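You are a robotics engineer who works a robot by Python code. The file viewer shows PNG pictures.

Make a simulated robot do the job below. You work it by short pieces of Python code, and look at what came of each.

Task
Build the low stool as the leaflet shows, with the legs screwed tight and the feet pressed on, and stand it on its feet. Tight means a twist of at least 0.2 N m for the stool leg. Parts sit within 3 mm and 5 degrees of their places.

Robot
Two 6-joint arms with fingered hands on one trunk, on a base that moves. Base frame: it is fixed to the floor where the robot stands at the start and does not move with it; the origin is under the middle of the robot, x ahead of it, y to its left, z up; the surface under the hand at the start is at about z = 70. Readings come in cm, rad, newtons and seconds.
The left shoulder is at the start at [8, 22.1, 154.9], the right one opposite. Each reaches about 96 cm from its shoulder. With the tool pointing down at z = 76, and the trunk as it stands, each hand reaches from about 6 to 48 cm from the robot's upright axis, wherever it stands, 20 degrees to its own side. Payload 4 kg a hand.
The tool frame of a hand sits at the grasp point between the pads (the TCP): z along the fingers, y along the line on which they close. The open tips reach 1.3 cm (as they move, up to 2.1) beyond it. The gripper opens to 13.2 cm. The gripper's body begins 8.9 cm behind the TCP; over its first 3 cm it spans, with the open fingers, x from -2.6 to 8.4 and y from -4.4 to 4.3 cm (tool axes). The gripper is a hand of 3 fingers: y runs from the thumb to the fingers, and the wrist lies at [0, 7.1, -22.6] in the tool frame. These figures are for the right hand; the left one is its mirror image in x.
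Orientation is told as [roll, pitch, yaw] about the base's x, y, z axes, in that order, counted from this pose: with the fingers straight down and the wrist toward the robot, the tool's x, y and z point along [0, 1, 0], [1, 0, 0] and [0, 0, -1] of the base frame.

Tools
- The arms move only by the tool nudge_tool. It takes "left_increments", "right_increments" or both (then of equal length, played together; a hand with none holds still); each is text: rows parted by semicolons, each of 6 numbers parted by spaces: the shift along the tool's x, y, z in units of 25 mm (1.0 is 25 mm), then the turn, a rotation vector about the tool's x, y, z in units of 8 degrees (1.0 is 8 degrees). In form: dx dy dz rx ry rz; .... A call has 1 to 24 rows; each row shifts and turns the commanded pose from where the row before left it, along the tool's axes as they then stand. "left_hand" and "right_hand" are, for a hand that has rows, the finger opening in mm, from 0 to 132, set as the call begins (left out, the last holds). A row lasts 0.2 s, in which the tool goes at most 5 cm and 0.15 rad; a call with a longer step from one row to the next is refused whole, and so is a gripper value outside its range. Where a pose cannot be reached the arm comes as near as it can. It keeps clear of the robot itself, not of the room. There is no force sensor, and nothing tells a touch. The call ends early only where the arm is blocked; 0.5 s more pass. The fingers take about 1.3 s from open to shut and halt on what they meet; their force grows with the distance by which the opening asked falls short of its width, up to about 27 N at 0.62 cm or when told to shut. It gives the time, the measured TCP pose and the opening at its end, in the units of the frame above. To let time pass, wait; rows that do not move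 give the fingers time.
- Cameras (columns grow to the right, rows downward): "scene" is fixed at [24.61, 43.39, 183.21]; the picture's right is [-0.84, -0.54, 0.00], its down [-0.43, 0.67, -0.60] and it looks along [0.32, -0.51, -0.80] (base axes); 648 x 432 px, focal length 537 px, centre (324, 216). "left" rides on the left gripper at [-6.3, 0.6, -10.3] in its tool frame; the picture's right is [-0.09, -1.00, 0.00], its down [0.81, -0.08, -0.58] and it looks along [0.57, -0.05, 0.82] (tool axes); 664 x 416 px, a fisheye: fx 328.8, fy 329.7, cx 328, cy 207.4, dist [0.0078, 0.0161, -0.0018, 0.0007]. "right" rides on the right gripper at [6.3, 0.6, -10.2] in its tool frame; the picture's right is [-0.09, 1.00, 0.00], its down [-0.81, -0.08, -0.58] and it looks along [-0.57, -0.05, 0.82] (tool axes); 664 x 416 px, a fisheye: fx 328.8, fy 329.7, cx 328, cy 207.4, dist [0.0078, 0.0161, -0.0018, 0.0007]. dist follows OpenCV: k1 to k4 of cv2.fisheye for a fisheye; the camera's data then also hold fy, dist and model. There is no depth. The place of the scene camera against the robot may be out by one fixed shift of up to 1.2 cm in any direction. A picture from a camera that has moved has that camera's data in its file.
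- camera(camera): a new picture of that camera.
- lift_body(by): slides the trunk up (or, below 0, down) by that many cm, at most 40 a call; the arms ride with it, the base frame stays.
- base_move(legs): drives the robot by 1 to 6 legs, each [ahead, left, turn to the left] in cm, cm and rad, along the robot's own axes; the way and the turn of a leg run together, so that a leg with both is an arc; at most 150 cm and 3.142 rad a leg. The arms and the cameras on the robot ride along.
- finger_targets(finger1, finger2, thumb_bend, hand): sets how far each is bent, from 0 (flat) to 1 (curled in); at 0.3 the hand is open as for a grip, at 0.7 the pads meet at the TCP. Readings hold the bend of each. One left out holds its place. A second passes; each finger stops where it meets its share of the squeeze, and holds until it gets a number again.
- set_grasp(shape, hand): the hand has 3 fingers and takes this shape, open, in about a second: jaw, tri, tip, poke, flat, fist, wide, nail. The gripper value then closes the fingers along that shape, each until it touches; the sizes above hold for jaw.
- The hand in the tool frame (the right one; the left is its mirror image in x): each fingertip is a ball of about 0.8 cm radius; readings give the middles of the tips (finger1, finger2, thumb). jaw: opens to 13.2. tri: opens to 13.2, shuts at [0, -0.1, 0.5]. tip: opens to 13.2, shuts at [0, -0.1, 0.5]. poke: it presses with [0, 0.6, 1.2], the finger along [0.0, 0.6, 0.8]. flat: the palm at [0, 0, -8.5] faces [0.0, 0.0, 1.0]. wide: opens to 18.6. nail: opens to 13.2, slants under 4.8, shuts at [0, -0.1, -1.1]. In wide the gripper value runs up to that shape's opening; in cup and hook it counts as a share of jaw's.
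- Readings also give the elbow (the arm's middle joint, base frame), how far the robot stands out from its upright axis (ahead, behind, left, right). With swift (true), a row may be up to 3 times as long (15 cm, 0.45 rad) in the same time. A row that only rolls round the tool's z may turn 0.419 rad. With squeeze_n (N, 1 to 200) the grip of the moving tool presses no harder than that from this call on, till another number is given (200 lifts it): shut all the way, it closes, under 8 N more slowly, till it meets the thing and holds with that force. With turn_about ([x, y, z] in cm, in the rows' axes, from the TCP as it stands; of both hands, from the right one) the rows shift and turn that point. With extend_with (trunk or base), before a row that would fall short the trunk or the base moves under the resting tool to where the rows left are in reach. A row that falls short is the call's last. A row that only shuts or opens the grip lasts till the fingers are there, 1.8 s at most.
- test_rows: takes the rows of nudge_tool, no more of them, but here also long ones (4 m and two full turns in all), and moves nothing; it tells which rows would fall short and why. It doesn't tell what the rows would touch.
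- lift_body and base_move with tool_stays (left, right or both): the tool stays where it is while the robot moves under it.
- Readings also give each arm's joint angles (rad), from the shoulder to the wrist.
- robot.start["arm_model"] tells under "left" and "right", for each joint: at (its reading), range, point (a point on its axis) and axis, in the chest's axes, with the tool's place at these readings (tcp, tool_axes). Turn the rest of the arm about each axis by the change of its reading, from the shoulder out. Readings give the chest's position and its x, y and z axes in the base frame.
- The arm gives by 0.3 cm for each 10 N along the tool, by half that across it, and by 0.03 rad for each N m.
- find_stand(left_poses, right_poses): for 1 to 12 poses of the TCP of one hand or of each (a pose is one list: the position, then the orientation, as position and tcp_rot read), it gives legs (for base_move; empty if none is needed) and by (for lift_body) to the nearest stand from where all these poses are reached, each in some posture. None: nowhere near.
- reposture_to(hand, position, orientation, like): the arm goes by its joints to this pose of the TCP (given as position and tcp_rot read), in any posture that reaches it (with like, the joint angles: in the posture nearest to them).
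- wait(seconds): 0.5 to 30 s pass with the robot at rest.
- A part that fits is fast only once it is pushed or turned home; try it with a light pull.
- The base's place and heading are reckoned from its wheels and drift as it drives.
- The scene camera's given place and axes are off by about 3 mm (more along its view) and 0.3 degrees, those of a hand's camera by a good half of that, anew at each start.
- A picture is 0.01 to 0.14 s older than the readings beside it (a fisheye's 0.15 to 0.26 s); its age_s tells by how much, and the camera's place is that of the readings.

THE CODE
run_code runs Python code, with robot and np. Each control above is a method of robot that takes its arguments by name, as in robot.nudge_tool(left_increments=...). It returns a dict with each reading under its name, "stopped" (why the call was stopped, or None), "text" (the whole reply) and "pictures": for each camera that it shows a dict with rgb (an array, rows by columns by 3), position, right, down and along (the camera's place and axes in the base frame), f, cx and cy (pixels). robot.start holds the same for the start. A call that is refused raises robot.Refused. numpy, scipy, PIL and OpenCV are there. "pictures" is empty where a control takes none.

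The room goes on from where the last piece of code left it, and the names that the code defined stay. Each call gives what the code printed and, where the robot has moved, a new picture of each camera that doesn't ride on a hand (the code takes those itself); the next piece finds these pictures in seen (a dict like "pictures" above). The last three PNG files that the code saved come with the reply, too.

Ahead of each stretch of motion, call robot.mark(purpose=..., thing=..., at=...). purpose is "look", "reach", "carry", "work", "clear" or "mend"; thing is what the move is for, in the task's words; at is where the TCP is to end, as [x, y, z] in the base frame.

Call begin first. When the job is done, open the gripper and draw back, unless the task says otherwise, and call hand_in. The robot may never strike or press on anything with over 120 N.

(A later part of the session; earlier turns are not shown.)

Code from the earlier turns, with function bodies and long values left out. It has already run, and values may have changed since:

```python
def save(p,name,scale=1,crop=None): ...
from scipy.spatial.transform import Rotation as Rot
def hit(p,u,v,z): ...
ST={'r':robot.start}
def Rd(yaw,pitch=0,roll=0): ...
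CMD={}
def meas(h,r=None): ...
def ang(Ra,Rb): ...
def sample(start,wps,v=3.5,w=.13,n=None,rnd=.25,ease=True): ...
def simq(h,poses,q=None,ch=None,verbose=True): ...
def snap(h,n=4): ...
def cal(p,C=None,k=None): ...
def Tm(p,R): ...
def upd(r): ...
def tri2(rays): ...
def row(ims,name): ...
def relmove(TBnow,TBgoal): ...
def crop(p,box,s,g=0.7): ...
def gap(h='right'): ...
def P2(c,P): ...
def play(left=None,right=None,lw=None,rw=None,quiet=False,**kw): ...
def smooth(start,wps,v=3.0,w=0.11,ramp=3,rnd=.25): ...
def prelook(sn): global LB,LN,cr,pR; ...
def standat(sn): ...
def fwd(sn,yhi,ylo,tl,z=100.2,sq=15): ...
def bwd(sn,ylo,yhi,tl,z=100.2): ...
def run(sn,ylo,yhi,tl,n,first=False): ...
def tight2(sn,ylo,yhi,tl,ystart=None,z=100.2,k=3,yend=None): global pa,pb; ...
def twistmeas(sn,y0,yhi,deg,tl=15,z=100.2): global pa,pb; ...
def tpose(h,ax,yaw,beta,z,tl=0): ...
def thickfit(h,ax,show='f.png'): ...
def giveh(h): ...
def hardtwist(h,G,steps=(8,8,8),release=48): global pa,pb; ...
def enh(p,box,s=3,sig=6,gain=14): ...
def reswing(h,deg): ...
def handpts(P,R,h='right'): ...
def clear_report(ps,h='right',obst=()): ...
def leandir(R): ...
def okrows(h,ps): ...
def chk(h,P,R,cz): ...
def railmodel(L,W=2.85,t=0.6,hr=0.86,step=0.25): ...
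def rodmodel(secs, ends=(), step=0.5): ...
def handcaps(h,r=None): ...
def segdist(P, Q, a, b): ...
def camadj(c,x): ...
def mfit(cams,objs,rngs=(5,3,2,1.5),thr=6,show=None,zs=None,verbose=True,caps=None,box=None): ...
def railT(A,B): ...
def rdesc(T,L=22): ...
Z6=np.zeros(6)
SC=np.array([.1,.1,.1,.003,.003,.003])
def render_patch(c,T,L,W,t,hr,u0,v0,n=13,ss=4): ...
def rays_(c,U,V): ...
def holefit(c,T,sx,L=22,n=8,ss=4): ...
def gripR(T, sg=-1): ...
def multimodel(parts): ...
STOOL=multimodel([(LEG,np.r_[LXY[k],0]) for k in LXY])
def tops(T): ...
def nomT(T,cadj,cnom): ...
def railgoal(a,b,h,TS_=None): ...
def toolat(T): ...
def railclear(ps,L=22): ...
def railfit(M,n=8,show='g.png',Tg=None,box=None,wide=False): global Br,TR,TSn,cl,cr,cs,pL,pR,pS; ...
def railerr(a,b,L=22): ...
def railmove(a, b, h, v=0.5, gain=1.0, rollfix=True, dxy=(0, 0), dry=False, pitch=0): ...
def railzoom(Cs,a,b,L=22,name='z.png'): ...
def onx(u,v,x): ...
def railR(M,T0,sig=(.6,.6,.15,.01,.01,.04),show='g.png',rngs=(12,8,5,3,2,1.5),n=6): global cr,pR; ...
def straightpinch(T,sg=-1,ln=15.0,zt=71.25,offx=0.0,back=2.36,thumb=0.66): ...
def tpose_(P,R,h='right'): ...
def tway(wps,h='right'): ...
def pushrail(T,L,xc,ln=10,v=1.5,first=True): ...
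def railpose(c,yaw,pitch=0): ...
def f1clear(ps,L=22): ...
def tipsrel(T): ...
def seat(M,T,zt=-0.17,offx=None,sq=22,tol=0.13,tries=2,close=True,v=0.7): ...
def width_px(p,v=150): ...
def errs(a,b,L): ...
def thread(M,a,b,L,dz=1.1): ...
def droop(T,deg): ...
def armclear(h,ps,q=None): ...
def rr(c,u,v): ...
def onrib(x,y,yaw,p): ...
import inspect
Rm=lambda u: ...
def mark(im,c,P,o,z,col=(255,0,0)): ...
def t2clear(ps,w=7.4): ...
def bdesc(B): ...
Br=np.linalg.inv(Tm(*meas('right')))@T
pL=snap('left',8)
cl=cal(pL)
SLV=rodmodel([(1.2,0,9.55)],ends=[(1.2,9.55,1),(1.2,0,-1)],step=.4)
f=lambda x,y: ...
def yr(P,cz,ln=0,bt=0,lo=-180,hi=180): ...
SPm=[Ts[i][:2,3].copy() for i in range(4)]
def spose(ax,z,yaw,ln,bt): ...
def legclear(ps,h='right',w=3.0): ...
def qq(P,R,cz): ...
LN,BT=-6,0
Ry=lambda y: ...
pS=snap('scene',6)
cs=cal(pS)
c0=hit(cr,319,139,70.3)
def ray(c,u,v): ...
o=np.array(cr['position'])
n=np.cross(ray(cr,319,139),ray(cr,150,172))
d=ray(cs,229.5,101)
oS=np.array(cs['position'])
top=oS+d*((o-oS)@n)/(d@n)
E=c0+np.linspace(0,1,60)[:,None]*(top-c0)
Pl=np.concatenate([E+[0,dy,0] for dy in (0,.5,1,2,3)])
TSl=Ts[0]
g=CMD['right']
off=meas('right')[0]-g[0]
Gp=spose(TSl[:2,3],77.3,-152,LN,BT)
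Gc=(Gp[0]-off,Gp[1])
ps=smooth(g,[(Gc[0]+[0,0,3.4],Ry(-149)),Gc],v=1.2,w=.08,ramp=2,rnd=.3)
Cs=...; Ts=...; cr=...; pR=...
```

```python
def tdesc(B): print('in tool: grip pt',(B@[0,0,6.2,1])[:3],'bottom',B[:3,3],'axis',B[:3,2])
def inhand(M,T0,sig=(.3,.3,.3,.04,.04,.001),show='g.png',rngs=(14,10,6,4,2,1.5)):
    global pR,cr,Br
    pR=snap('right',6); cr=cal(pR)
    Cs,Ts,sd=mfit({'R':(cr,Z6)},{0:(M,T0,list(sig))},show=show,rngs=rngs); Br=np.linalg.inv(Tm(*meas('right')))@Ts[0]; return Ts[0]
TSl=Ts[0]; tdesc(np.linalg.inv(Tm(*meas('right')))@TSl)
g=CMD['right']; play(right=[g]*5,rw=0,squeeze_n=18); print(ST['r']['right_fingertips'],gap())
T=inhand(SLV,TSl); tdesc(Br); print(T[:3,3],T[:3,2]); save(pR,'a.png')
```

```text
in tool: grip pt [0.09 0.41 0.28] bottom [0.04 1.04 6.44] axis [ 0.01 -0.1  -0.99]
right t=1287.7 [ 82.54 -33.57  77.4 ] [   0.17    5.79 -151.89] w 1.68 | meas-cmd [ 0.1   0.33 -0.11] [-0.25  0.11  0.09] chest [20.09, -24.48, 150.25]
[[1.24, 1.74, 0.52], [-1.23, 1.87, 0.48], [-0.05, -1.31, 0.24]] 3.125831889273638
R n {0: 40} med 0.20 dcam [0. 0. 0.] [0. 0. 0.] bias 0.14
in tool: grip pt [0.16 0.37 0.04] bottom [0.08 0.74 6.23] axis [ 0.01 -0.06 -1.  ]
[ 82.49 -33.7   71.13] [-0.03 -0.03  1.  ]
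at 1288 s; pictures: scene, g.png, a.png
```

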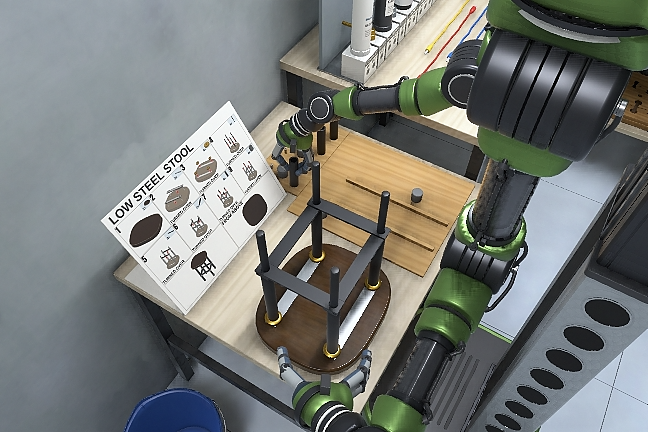

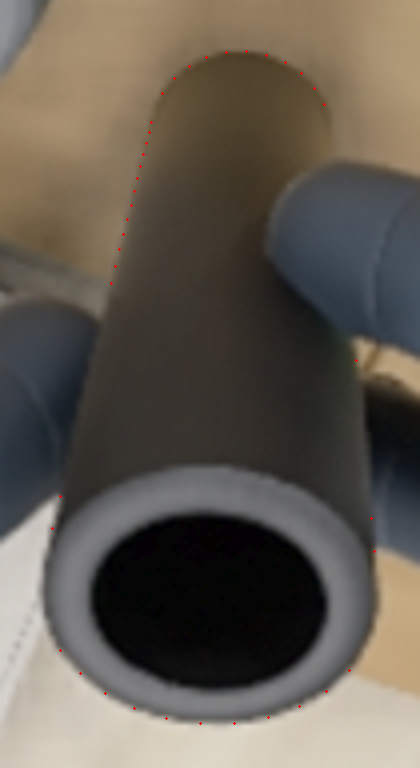

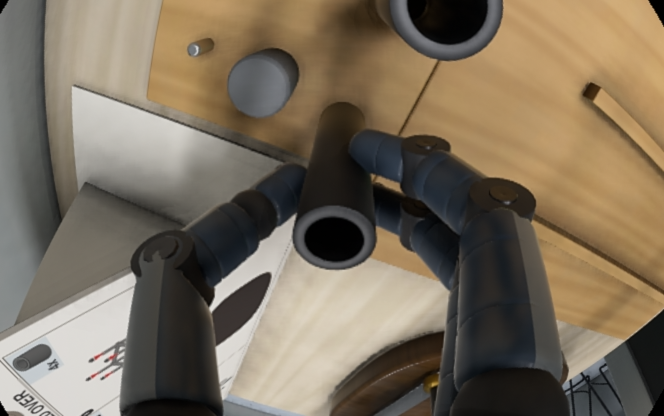

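```python
TS=TSn.copy()
DONE={k:0 for k in ('s1','s2','s3','s4')}   # 0 bare, 1 sleeve, 2 foot
def mkstool():
    global STOOL
    bare=rodmodel([(0.775,-11.7,-0.14),(1.2,-31.5,-13.2)],ends=[(0.68,0,1)])
    slv=rodmodel([(1.2,-11.7,-2.3),(1.2,-31.5,-13.2)],ends=[(0.68,0,1)])
    slv['ins']=rodmodel([(1.2,-31.5,-2.2),(.775,-2.2,0)])['ins']
    ft=rodmodel([(1.2,-11.7,-2.3),(1.2,-31.5,-13.2)]); ft['ins']=rodmodel([(1.2,-31.5,-2.2),(1.45,-2.2,1)])['ins']
    STOOL=multimodel([((bare,slv,ft)[DONE[k]],np.array(d)) for k,d in zip(('s1','s2','s3','s4'),([-7.5,-9.5,0],[7.5,-9.5,0],[-7.5,9.5,0],[7.5,9.5,0]))])
mkstool()
def upright(B,pt,yaw):
    # tool pose that sets the held part upright with its origin at pt
    R=Rd(yaw); a=R@B[:3,2]; v=np.cross(a,[0,0,1.]); R=Rot.from_rotvec(v/np.linalg.norm(v)*np.arcsin(np.linalg.norm(v))).as_matrix()@R
    return (np.array(pt)-R@B[:3,3],R)
def partclear(ps,L=9.55,r=1.2,skip=None):
    best=99
    for P,R in ps:
        T_=Tm(P,R)@Br; X=T_[:3,3]+np.linspace(0,L,8)[:,None]*T_[:3,2]
        for k,t_ in tops(TSn).items():
            if k!=skip: best=min(best,np.hypot(np.clip(np.hypot(*(X[:,:2]-t_[:2]).T)-r-(.8,1.2,1.45)[DONE[k]],0,None),np.clip(X[:,2]-t_[2]-(DONE[k]==2),0,None)).min())
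    return round(float(best),1)
leg='s4'; tt=tops(TSn)[leg]; G=upright(Br,tt+[0,0,1.3],-92); g=CMD['right']
ps=smooth(g,[(g[0]+[0,0,5],g[1]),(g[0]+[-1,0,12],g[1]),(np.array([74,-27,104.]),Ry(-120)),(np.array([69,-13,115.5]),G[1]),(G[0]+[1,-2.5,1.8],G[1]),G],v=3.2,w=.12,ramp=4,rnd=.35)
print(len(ps),partclear(ps,skip=leg),partclear(ps),legclear(ps,w=1.8),armclear('right',ps)); simq('right',ps)
if okrows('right',ps):
    robot.mark(purpose='carry',thing='sleeve',at=[round(float(v),1) for v in G[0]])
    play(right=ps+[ps[-1]]); upd(robot.wait(seconds=0.5)); print(gap())
def sfit(M,leg,n=8,wide=False,Tg=None,sig=(.3,.3,.3,.03,.03,.001),L=9.55):
    global pR,pL,pS,cr,cl,cs,Br,TR,TSn,Cs
    pR=snap('right',n); cr=cal(pR); pS=snap('scene',n); cs=cal(pS); pL=snap('left',n); cl=cal(pL); Tt=Tm(*meas('right')); t_=tops(TSn)[leg]
    Cs,Ts,sd=mfit({'R':(cr,SC*1.3),'L':(cl,SC*1.5),'S':(cs,Z6)},{'st':(STOOL,TS,[.1,.1,.1,.001,.001,.005]),'F':(M,Tt@Br if Tg is None else Tg,list(sig))},show='g.png',rngs=(10,7,5,3,2,1.5) if wide else (4,2.5,1.5,1.5),box=[t_+[x,y,z] for x in(-2.5,2.5) for y in(-2.5,2.5) for z in(-6,L+1)])
    TR,TSn=Ts['F'],Ts['st']; Br=np.linalg.inv(Tt)@TR; e=TR[:3,3]-tops(TSn)[leg]
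    print(leg,'bottom-top',e,'tilt deg',np.degrees(TR[:2,2]),'sd',sd['F'][:3]); tdesc(Br); return e
e=sfit(SLV,leg,wide=True)
```

```text
25 4.4 1.3 6.7 ({'s1': 18.7, 's2': 24.0, 's3': 29.5, 's4': 29.8}, array([ 42.4 , -28.5 , 120.63]))
right 25 rows; err 0.01 margin (0.296, 'row', 17, 'joint', 4) max dq 0.15 q [-0.88  0.56  1.59  0.42 -1.51  2.6 ]
right t=1294.6 [ 62.46   3.95 114.05] [  0.92   3.5  -92.02] w 1.6 | meas-cmd [-0.03  0.37 -0.1 ] [ 0.05 -0.09 -0.05] chest [20.21, -24.28, 150.23]
2.9005904571310994
R n {'st': 242, 'F': 26} med 0.16 dcam [-0.2  -0.01 -0.15] [-0.16  0.08 -0.12] bias -0.07
L n {'st': 439, 'F': 27} med 0.13 dcam [-0.11  0.23 -0.1 ] [-0.19  0.19 -0.11] bias -0.19
S n {'st': 421, 'F': 24} med 0.21 dcam [ 0. -0.  0.] [-0.  0.  0.] bias -0.11
s4 bottom-top [-0.26  0.59  1.18] tilt deg [ 1.44 -1.19] sd [0.02 0.06 0.05]
in tool: grip pt [0.08 0.3  0.1 ] bottom [-0.18  0.55  6.29] axis [ 0.04 -0.04 -1.  ]
at 1295 s; pictures: scene, g.png
```

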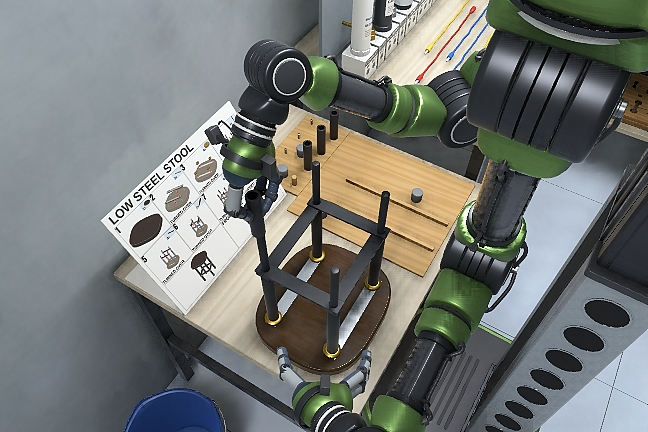

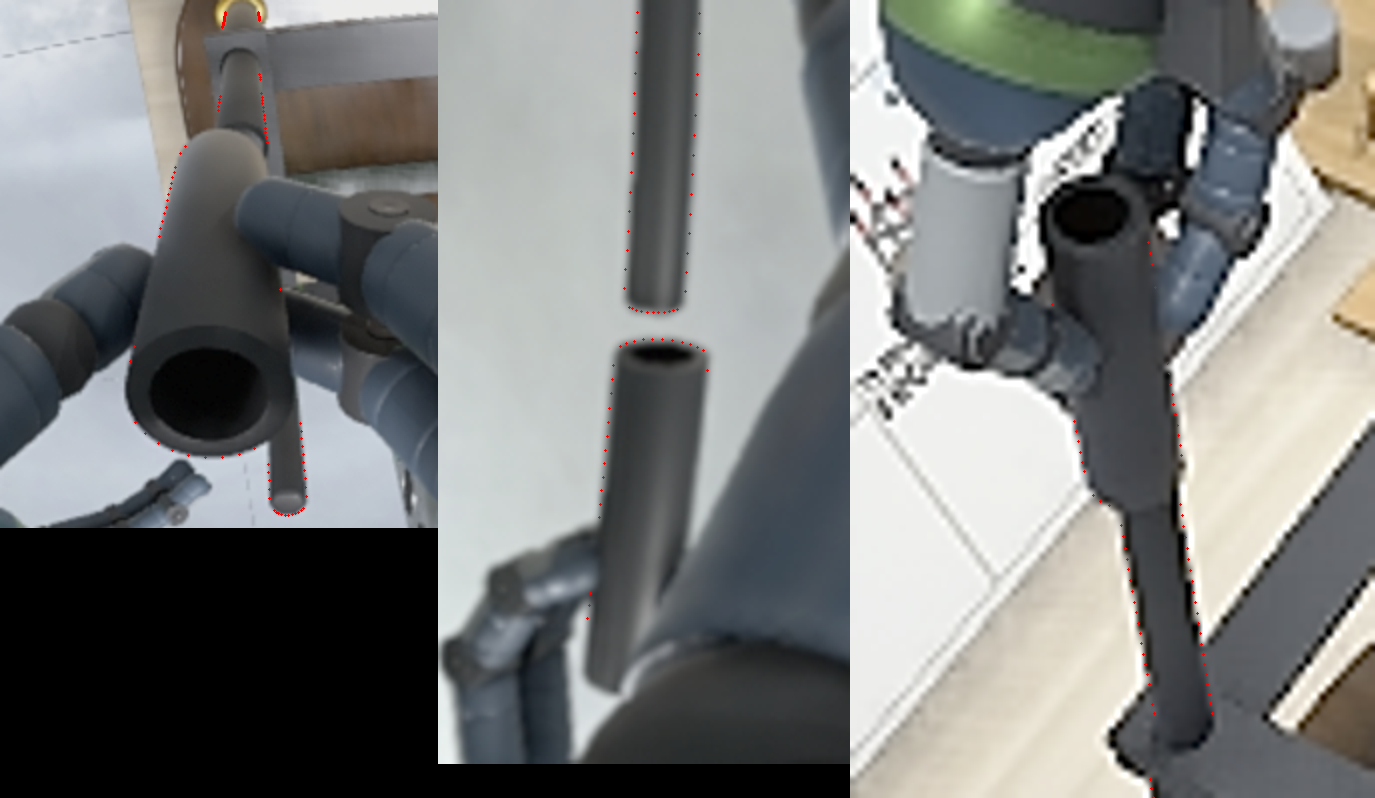

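```python
def smove(leg,h,v=0.45,dxy=(0,0),rot=True):
    a=TR[:3,2]; w=np.cross(a,[0,0,1.]); Rc=Rot.from_rotvec(w).as_matrix() if rot else np.eye(3)
    Tg=Tm(tops(TSn)[leg]+[dxy[0],dxy[1],h],Rc@TR[:3,:3]); G=relmove(TR,Tg)
    ps=sample(CMD['right'],[G],v=v,w=0.03); play(right=ps+[ps[-1]]); upd(robot.wait(seconds=0.5))
smove(leg,0.35); e=sfit(SLV,leg)
```

```text
right t=1296.7 [ 62.75   3.51 113.47] [  2.06   2.41 -91.96] w 1.6 | meas-cmd [0.16 0.39 0.15] [ 0.11  0.23 -0.05] chest [20.2, -24.27, 150.23]
R n {'st': 189, 'F': 26} med 0.19 dcam [-0.3   0.07 -0.05] [-0.07  0.15 -0.09] bias 0.00
L n {'st': 430, 'F': 27} med 0.12 dcam [-0.12  0.28 -0.09] [-0.14  0.18 -0.09] bias -0.18
S n {'st': 424, 'F': 24} med 0.21 dcam [-0.  0.  0.] [0. 0. 0.] bias -0.11
s4 bottom-top [ 0.07 -0.09  0.47] tilt deg [0.   0.46] sd [0.02 0.06 0.05]
in tool: grip pt [0.02 0.32 0.08] bottom [-0.2   0.63  6.27] axis [ 0.04 -0.05 -1.  ]
at 1297 s; pictures: scene, g.png
```

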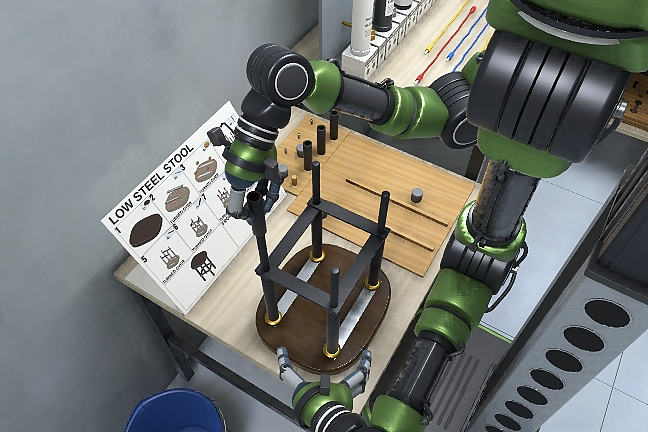

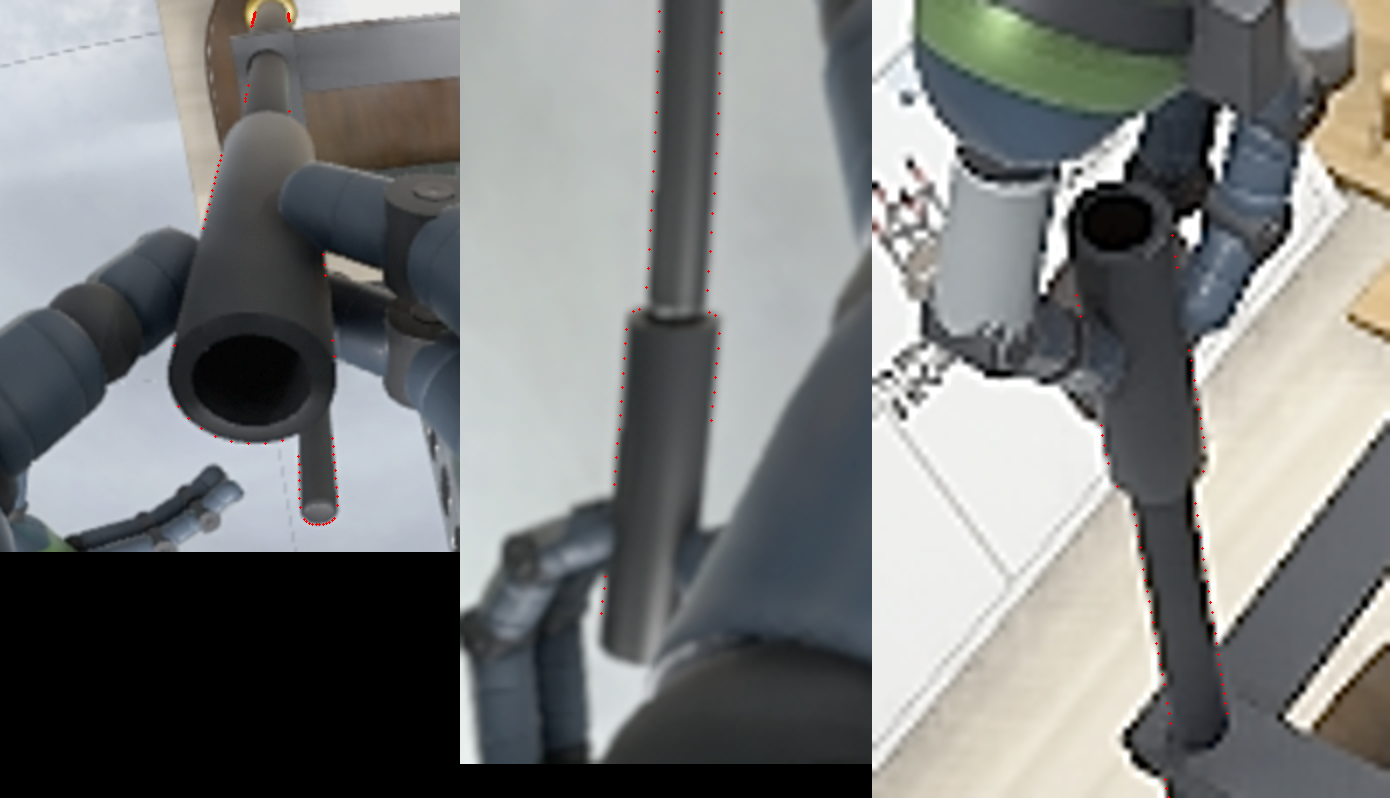

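```python
def sthread(M,leg,e,dz=1.5,**kw):
    g=CMD['right']; d=-0.7*e*[1,1,0]; B0=Br.copy()
    ps=sample(g,[(g[0]+d+[0,0,-0.25],g[1]),(g[0]+d+[0,0,-dz],g[1])],v=0.3,rnd=0,ease=False); play(right=ps+[ps[-1]]); upd(robot.wait(seconds=0.5)); print(ST['r']['right_fingertips'],gap())
    return sfit(M,leg,wide=True,**kw)
e=sthread(SLV,leg,e)
```

```text
right t=1298.9 [ 62.74   3.33 112.03] [  2.06   2.41 -91.96] w 1.6 | meas-cmd [0.2  0.14 0.21] [ 0.11  0.23 -0.05] chest [20.19, -24.27, 150.23]
[[1.22, 1.49, 0.54], [-1.14, 1.6, 0.4], [0.02, -1.47, 0.33]] 3.018248664374756
R n {'st': 193, 'F': 25} med 0.14 dcam [-0.26  0.08 -0.15] [-0.05  0.12 -0.14] bias 0.04
L n {'st': 428, 'F': 30} med 0.16 dcam [-0.11  0.25 -0.08] [-0.16  0.18 -0.09] bias -0.18
S n {'st': 420, 'F': 25} med 0.21 dcam [0. 0. 0.] [0. 0. 0.] bias -0.10
s4 bottom-top [ 0.01 -0.03 -0.84] tilt deg [0.94 0.01] sd [0.02 0.06 0.05]
in tool: grip pt [0.   0.17 0.09] bottom [-0.32  0.44  6.28] axis [ 0.05 -0.04 -1.  ]
at 1299 s; pictures: scene, g.png
```

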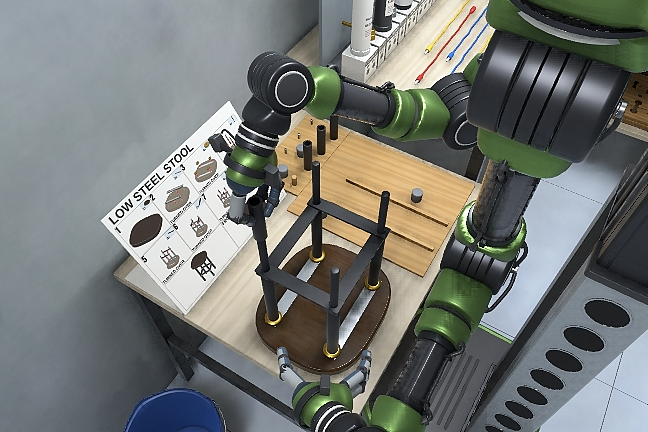

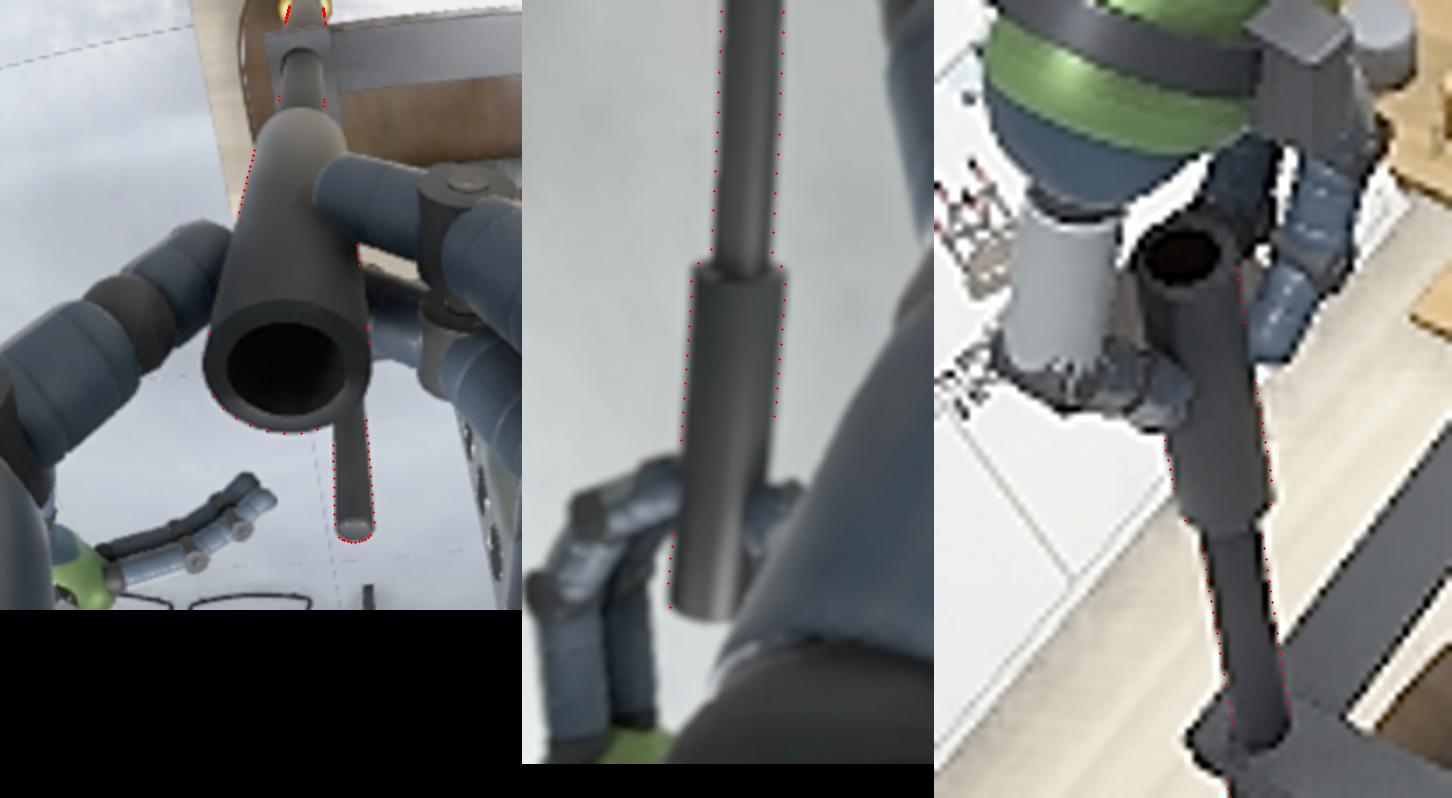

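```python
def sdown(leg,e):
    g=CMD['right']; c=-6.2*TR[:2,2]-e[:2]; Gl=(g[0]+[c[0],c[1],-11.75-e[2]],g[1])
    ps=smooth(g,[(g[0]+[c[0],c[1],-3],g[1]),Gl],v=1.1,ramp=3,rnd=0.2)
    if okrows('right',ps):
        robot.mark(purpose='carry',thing='sleeve',at=[round(float(v),1) for v in Gl[0]])
        play(right=ps+[ps[-1]]); upd(robot.wait(seconds=0.5)); print(gap())
sdown(leg,e); DONE[leg]=1; mkstool()
pL=snap('left',8); pS=snap('scene',8); pR=snap('right',4); cl=cal(pL)
u=P2(cl,tops(TSn)[leg][None]-[0,0,6])[0].astype(int)
row([crop(pL,(u[0]-70,u[1]-100,u[0]+70,u[1]+100),4,.6),crop(pR,(200,40,480,400),2,.7)],'z.png')
```

```text
right t=1302.3 [ 62.68   3.41 101.26] [  2.23   2.52 -92.02] w 1.61 | meas-cmd [0.25 0.2  0.35] [ 0.22  0.06 -0.11] chest [20.2, -24.3, 150.23]
3.018248664374756
at 1303 s; pictures: scene, z.png
```

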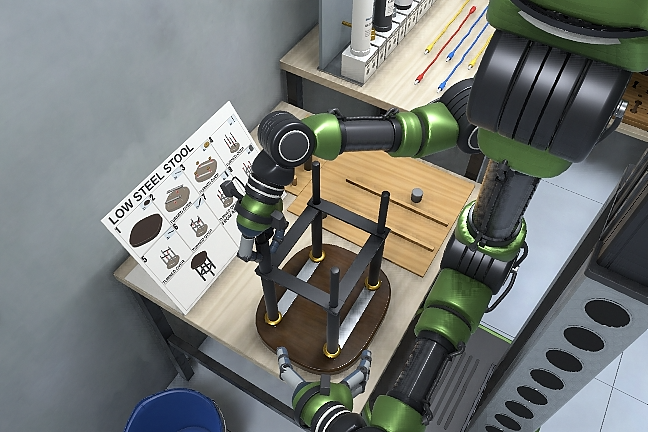

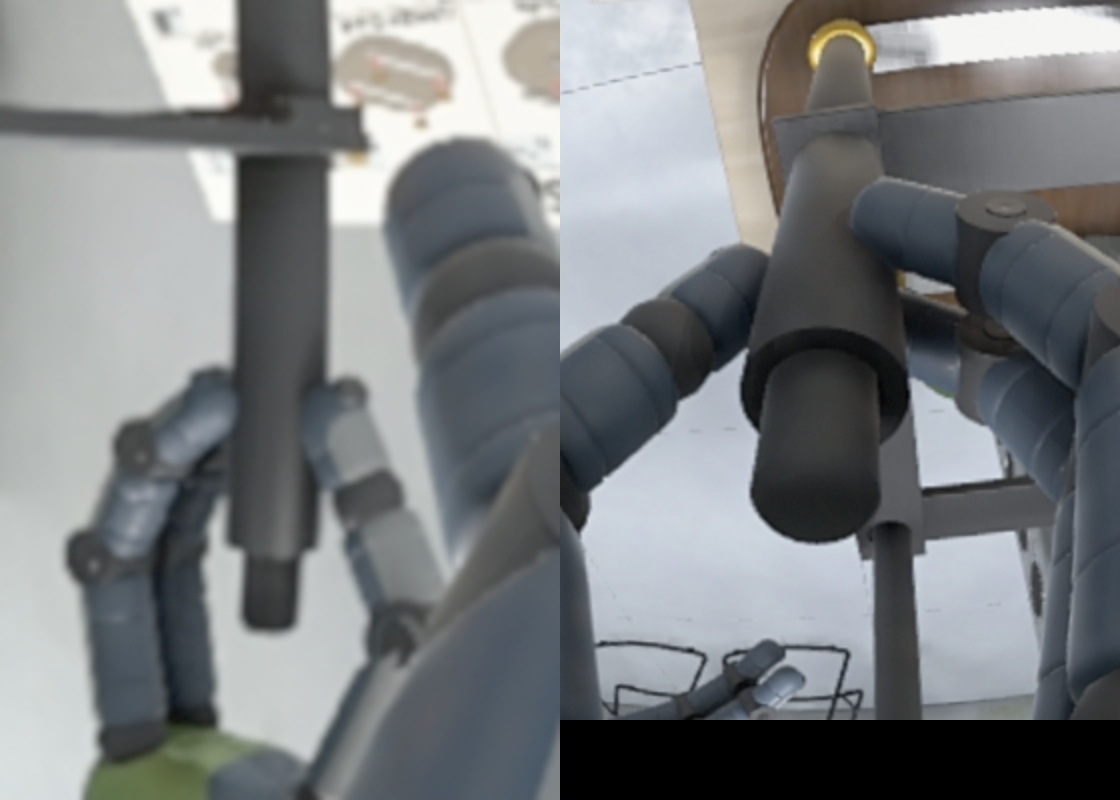

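```python
SPm[1]=np.array([82.45,-40.8]); SPm[2]=np.array([82.6,-47.8]); SPm[3]=np.array([82.72,-54.75])
def topick(i,yaw,via,z=77.3,ln=-6,bt=0,off=(0.1,0.3,0.05),dry=False):
    global TSl,Gp
    g=CMD['right']; Gp=spose(SPm[i],z,yaw,ln,bt); Gc=(Gp[0]-off,Gp[1])
    pa=[g]*2+smooth(g,[(g[0]+[0,0,9],g[1])],v=2.5,ramp=2,rnd=0)[:-1]
    ps=smooth(g,[(g[0]+[0,0,9.5],g[1])]+[(np.array(p,float),spose((0,0),0,y,ln,bt)[1]) for p,y in via]+[(Gc[0]+[0,0,11],Gc[1]),(Gc[0]+[0,0,5],Gc[1])],v=3.5,w=.12,ramp=4,rnd=.3)
    pb=smooth(ps[-3],[Gc],v=1.3,ramp=2,rnd=0)
    ps=[g]*2+ps[:-2]+pb
    print(len(ps),[legclear([p]) for p in ps[:16]],armclear('right',ps)[0]); simq('right',ps)
    if okrows('right',ps) and not dry:
        robot.mark(purpose='clear',thing='sleeve',at=[round(float(v),1) for v in ps[7][0]])
        play(right=ps[:8],rw=42,quiet=True)
        robot.mark(purpose='reach',thing='sleeve',at=[round(float(v),1) for v in Gp[0]])
        play(right=ps[8:]+[ps[-1]]); upd(robot.wait(seconds=0.5))
        TSl=inhand(SLV,Tm(np.r_[SPm[i],70.9],np.eye(3)),sig=(.4,.4,.1,.003,.003,.001)); tdesc(Br); print(TSl[:3,3]); save(pR,'a.png')
    return ps
ps=topick(1,-150,[((68,-8,111),-95),((74,-28,103),-125)],dry=True)
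for p in ps: print(p[0])
```

```text
33 [3.0, 3.0, 3.0, 3.0, 3.0, 2.9, 3.3, 3.7, 4.5, 5.9, 3.8, 2.9, 4.0, 6.4, 7.8, 10.0] {'s1': 14.0, 's2': 17.5, 's3': 22.1, 's4': 18.5}
right 33 rows; err 0.01 margin (0.461, 'row', 6, 'joint', 5) max dq 0.11 q [-0.02  0.36  0.79  0.74 -0.55  2.11]
[ 62.43   3.21 100.91]
[ 62.43   3.21 100.91]
[ 62.43   3.21 101.59]
[ 62.43   3.21 102.95]
[ 62.43   3.21 105.  ]
[ 62.53   3.01 107.51]
[ 63.13   1.81 109.63]
[ 64.27  -0.49 110.58]
[ 65.76  -3.52 110.74]
[ 67.13  -6.56 110.57]
[ 68.34  -9.61 110.03]
[ 69.39 -12.65 109.12]
[ 70.31 -15.7  107.92]
[ 71.22 -18.74 106.7 ]
[ 72.14 -21.79 105.48]
[ 73.11 -24.72 104.13]
[ 74.2  -27.41 102.51]
[ 75.4  -29.87 100.63]
[ 76.71 -32.1   98.48]
[ 78.09 -34.2   96.18]
[ 79.47 -36.29  93.88]
[ 80.86 -38.38  91.58]
[ 82.08 -40.23  89.15]
[ 82.53 -40.91  86.78]
[ 82.57 -40.97  84.77]
[ 82.57 -40.97  84.36]
[ 82.57 -40.97  83.6 ]
[ 82.57 -40.97  82.42]
[ 82.57 -40.97  81.25]
[ 82.57 -40.97  80.08]
[ 82.57 -40.97  78.9 ]
[ 82.57 -40.97  78.14]
[ 82.57 -40.97  77.73]
at 1303 s; pictures: scene
```

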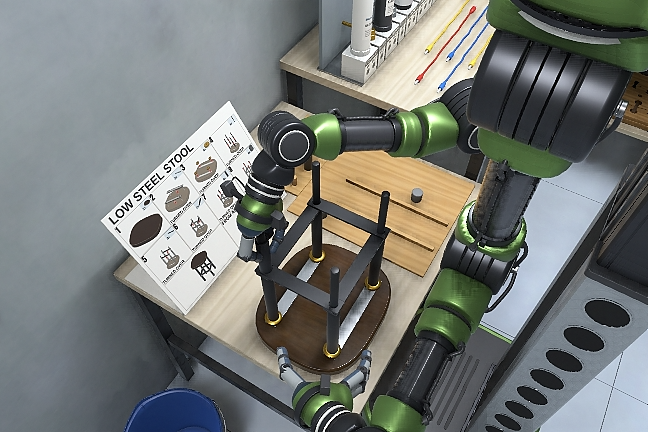

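```python
def flow(start,wps,v=4.0,w=.12,v0=.8,v1=.5,k0=.5,k1=.22,rnd=.3):
    n0=len(sample(start,wps,v=v,w=w,rnd=rnd,ease=False)); fine=[start]+sample(start,wps,v=v,w=w,n=n0*25,rnd=rnd,ease=False)
    ds=np.array([max(np.linalg.norm(b[0]-a[0]),ang(a[1],b[1])*v/w) for a,b in zip(fine[:-1],fine[1:])]); s=np.r_[0,np.cumsum(ds)]; S=s[-1]
    sm=(s[1:]+s[:-1])/2; vv=np.minimum(v,np.minimum(v0+k0*sm,v1+k1*(S-sm))); tt_=np.r_[0,np.cumsum(ds/vv)]; n=int(np.ceil(tt_[-1]))
    return [fine[min(len(fine)-1,int(np.searchsorted(tt_,tt_[-1]*(i+1)/n-1e-9)))] for i in range(n)]
def topick(i,yaw,via,z=77.3,ln=-6,bt=0,off=(0.1,0.3,0.05),dry=False):
    global TSl,Gp
    g=CMD['right']; Gp=spose(SPm[i],z,yaw,ln,bt); Gc=(Gp[0]-off,Gp[1]); up=(g[0]+[0,0,8.6],g[1])
    pa=[g]*2+smooth(g,[up],v=2.5,ramp=2,rnd=0)
    pb=flow(up,[(np.array(p,float),spose((0,0),0,y,ln,bt)[1]) for p,y in via]+[(Gc[0]+[0,0,9],Gc[1]),Gc],v=4.2,w=.13,v0=1.5,k1=.25)
    print(len(pa),len(pb),legclear(pb),armclear('right',pb)[0],t2clear(pb,3)); simq('right',pa+pb)
    if okrows('right',pa+pb) and legclear(pb)>1.8 and not dry:
        robot.mark(purpose='clear',thing='sleeve',at=[round(float(v),1) for v in up[0]])
        play(right=pa,rw=42,quiet=True)
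        robot.mark(purpose='reach',thing='sleeve',at=[round(float(v),1) for v in Gp[0]])
        play(right=pb); upd(robot.wait(seconds=0.5))
        TSl=inhand(SLV,Tm(np.r_[SPm[i],70.9],np.eye(3)),sig=(.4,.4,.1,.003,.003,.001)); tdesc(Br); print(TSl[:3,3]); save(pR,'a.png')
    return pb
ps=topick(1,-150,[((69,-8,111),-95),((74,-28,103),-125)])
```

```text
8 22 3.2 {'s1': 17.6, 's2': 21.9, 's3': 28.2, 's4': 27.1} 11.9
right 30 rows; err 0.01 margin (0.449, 'row', 7, 'joint', 5) max dq 0.12 q [-0.02  0.36  0.79  0.74 -0.55  2.11]
right t=1311.3 [ 82.67 -40.87  77.95] [   0.      6.13 -150.  ] w 4.19 | meas-cmd [0.1  0.1  0.22] [ 0.07 -0.11 -0.  ] chest [20.16, -24.36, 150.23]
R n {0: 62} med 0.12 dcam [-0. -0.  0.] [ 0.  0. -0.] bias 0.50
in tool: grip pt [0.03 0.4  0.76] bottom [0.02 1.06 6.93] axis [ 0.   -0.11 -0.99]
[ 82.4  -40.92  70.97]
at 1312 s; pictures: scene, g.png, a.png
```

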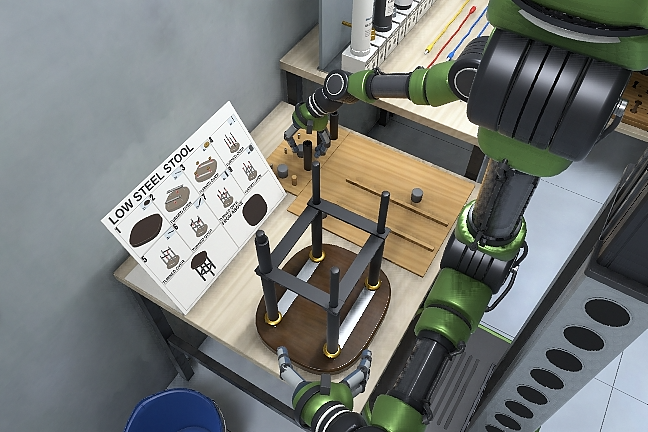

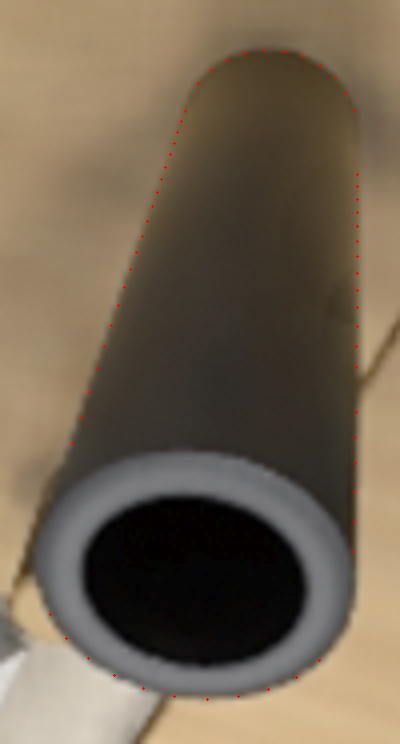

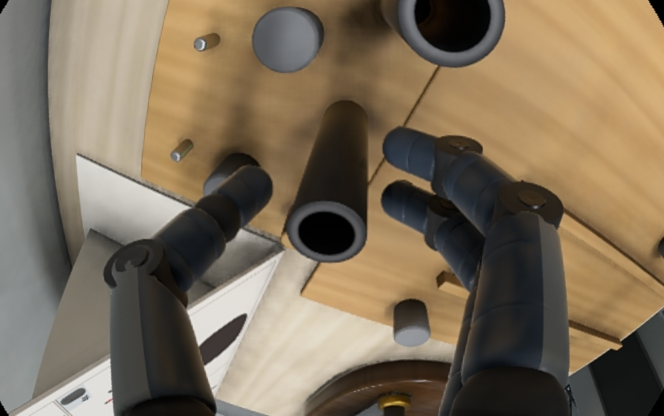

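```python
def sgrip():
    g=CMD['right']; play(right=[g]*5,rw=0,squeeze_n=18); print(ST['r']['right_fingertips'],gap())
    T=inhand(SLV,TSl,show=None); tdesc(Br); return 2.7<gap()<3.3
def scarry(leg,yaw,via,off=(-0.1,0.4,0.0),h=1.0,dry=False):
    tt=tops(TSn)[leg]; G=upright(Br,tt+[0,0,h]-off,yaw); g=CMD['right']
    Ry=lambda y: upright(Br,tt,y)[1]
    ps=flow(g,[(g[0]+[0,0,6],g[1]),(g[0]+[-1,0.5,12.5],g[1])]+[(np.array(p,float),Ry(y)) for p,y in via]+[G],v=3.6,w=.12,v0=.6,k0=.35,v1=.6,k1=.3,rnd=.35)
    print(len(ps),partclear(ps,skip=leg),partclear(ps),legclear(ps,w=1.8),armclear('right',ps)[0],t2clear(ps,2)); simq('right',ps)
    if okrows('right',ps) and partclear(ps)>0.8 and partclear(ps,skip=leg)>1.8 and not dry:
        robot.mark(purpose='carry',thing='sleeve',at=[round(float(v),1) for v in G[0]])
        play(right=ps); upd(robot.wait(seconds=0.5)); print(gap()); return sfit(SLV,leg,wide=True)
if sgrip():
    leg='s3'; e=scarry(leg,-84,[((70,-30,106),-122),((58,-15,116.5),-95),((49.5,-1,115.8),-84)])
```

```text
right t=1313.8 [ 82.64 -40.76  77.93] [   0.      6.02 -150.  ] w 1.7 | meas-cmd [0.07 0.21 0.2 ] [ 0.01 -0.01 -0.  ] chest [20.16, -24.36, 150.22]
[[1.19, 1.59, 0.55], [-1.17, 1.62, 0.42], [0.04, -1.43, 0.26]] 3.0433287696205285
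R n {0: 39} med 0.19 dcam [ 0. -0.  0.] [0. 0. 0.] bias 0.19
in tool: grip pt [0.24 0.41 0.55] bottom [0.13 0.89 6.73] axis [ 0.02 -0.08 -1.  ]
28 2.3 1.0 5.3 {'s1': 19.8, 's2': 29.0, 's3': 29.1, 's4': 34.1} 12.0
right 28 rows; err 0.01 margin (0.229, 'row', 18, 'joint', 4) max dq 0.15 q [-1.1   0.36  1.93  0.38 -1.6   2.71]
right t=1321.1 [ 47.41   2.93 114.52] [  0.8    4.24 -83.82] w 1.65 | meas-cmd [-0.05  0.41  0.2 ] [-0.21  0.19  0.15] chest [20.02, -24.31, 150.24]
3.0419155149346278
R n {'st': 136, 'F': 27} med 0.16 dcam [ 0.3   0.08 -0.47] [ 0.08 -1.15 -0.18] bias 0.06
L n {'st': 444, 'F': 34} med 0.15 dcam [-0.07  0.15 -0.06] [-0.29  0.13 -0.2 ] bias -0.15
S n {'st': 329, 'F': 17} med 0.29 dcam [-0.  0. -0.] [-0. -0.  0.] bias -0.11
s3 bottom-top [0.01 0.18 1.28] tilt deg [-2.24 -2.4 ] sd [0.03 0.04 0.06]
in tool: grip pt [0.07 0.52 0.48] bottom [0.25 0.75 6.68] axis [-0.03 -0.04 -1.  ]
at 1322 s; pictures: scene, g.png
```

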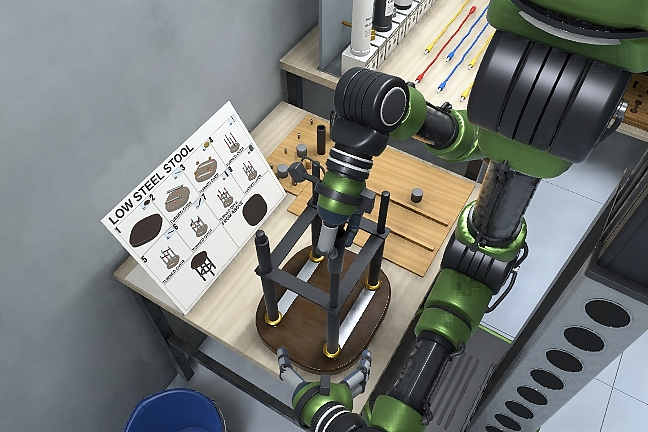

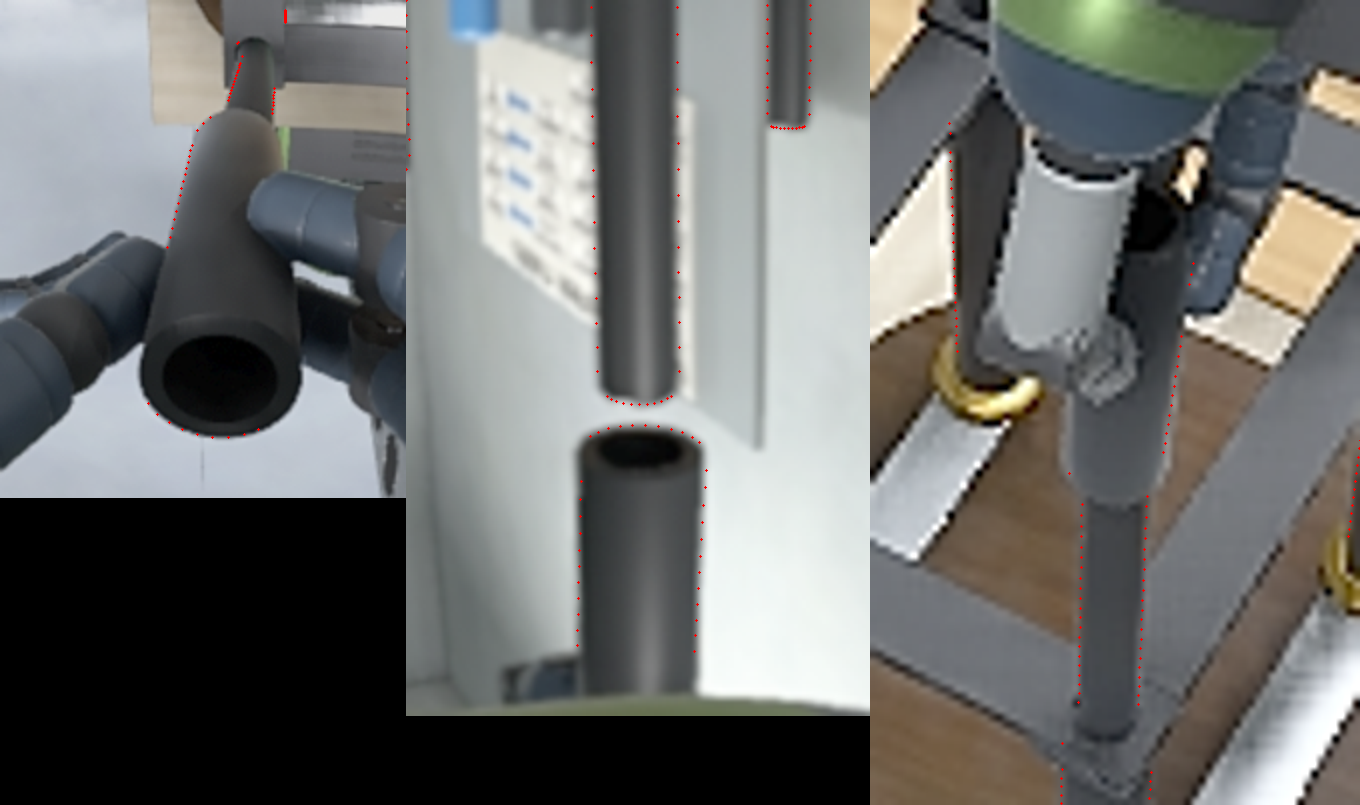

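```python
Tg=Tm(tops(TSn)[leg]+[0,0.15,1.28],np.eye(3)); e=sfit(SLV,leg,Tg=Tg,sig=(.3,.3,.3,.02,.02,.001))
```

```text
R n {'st': 112, 'F': 32} med 0.10 dcam [-0.27 -0.04 -0.07] [-0.29  0.34 -0.06] bias -0.00
L n {'st': 444, 'F': 39} med 0.16 dcam [-0.07  0.17 -0.06] [-0.25  0.13 -0.18] bias -0.15
S n {'st': 330, 'F': 19} med 0.31 dcam [-0.  0. -0.] [ 0. -0.  0.] bias -0.11
s3 bottom-top [-0.11  0.26  1.19] tilt deg [-1.05 -1.21] sd [0.03 0.04 0.06]
in tool: grip pt [0.1  0.32 0.58] bottom [0.14 0.66 6.77] axis [-0.01 -0.05 -1.  ]
at 1322 s; pictures: g.png
```

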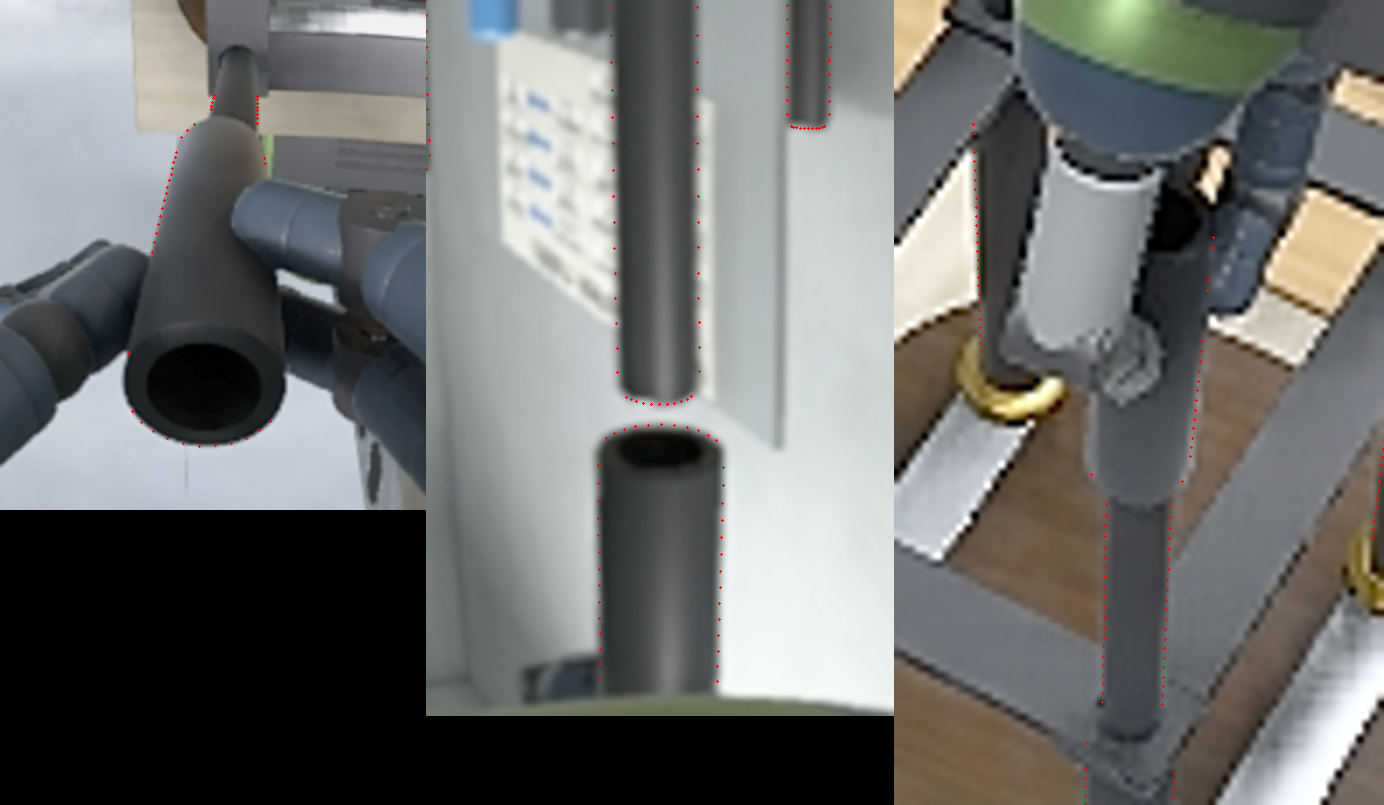

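```python
smove(leg,0.3); e=sfit(SLV,leg)
if np.hypot(*e[:2])<0.17 and e[2]>0.1: e=sthread(SLV,leg,e,dz=e[2]+1.0)
```

```text
right t=1322.8 [ 47.72   2.69 113.49] [  0.11   3.27 -84.05] w 1.65 | meas-cmd [0.02 0.29 0.06] [-0.04 -0.28 -0.03] chest [20.03, -24.32, 150.24]
R n {'st': 107, 'F': 30} med 0.11 dcam [-0.08 -0.05 -0.08] [-0.19  0.19 -0.03] bias -0.02
L n {'st': 428, 'F': 32} med 0.15 dcam [-0.07  0.18 -0.06] [-0.22  0.13 -0.19] bias -0.15
S n {'st': 337, 'F': 18} med 0.29 dcam [0. 0. 0.] [-0. -0.  0.] bias -0.11
s3 bottom-top [ 0.07 -0.07  0.18] tilt deg [-0.15 -0.31] sd [0.03 0.04 0.06]
in tool: grip pt [0.01 0.31 0.54] bottom [0.01 0.63 6.74] axis [-0.   -0.05 -1.  ]
right t=1324.5 [ 47.64   2.7  112.45] [  0.11   3.27 -84.05] w 1.65 | meas-cmd [-0.01  0.25  0.2 ] [-0.04 -0.28 -0.03] chest [20.03, -24.33, 150.24]
[[1.12, 1.5, 0.44], [-1.2, 1.51, 0.47], [0.03, -1.48, 0.41]] 2.985339176710077
R n {'st': 115, 'F': 27} med 0.15 dcam [-0.2  -0.51  0.35] [-0.46  0.9   0.91] bias -0.26
L n {'st': 427, 'F': 35} med 0.16 dcam [-0.06  0.2  -0.07] [-0.24  0.12 -0.18] bias -0.14
S n {'st': 321, 'F': 16} med 0.30 dcam [ 0. -0. -0.] [ 0. -0.  0.] bias -0.12
s3 bottom-top [ 0.18 -0.3  -1.51] tilt deg [-0.35  0.71] sd [0.04 0.06 0.09]
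in tool: grip pt [0.16 0.46 1.13] bottom [0.17 0.89 7.31] axis [-0.   -0.07 -1.  ]
at 1325 s; pictures: scene, g.png
```

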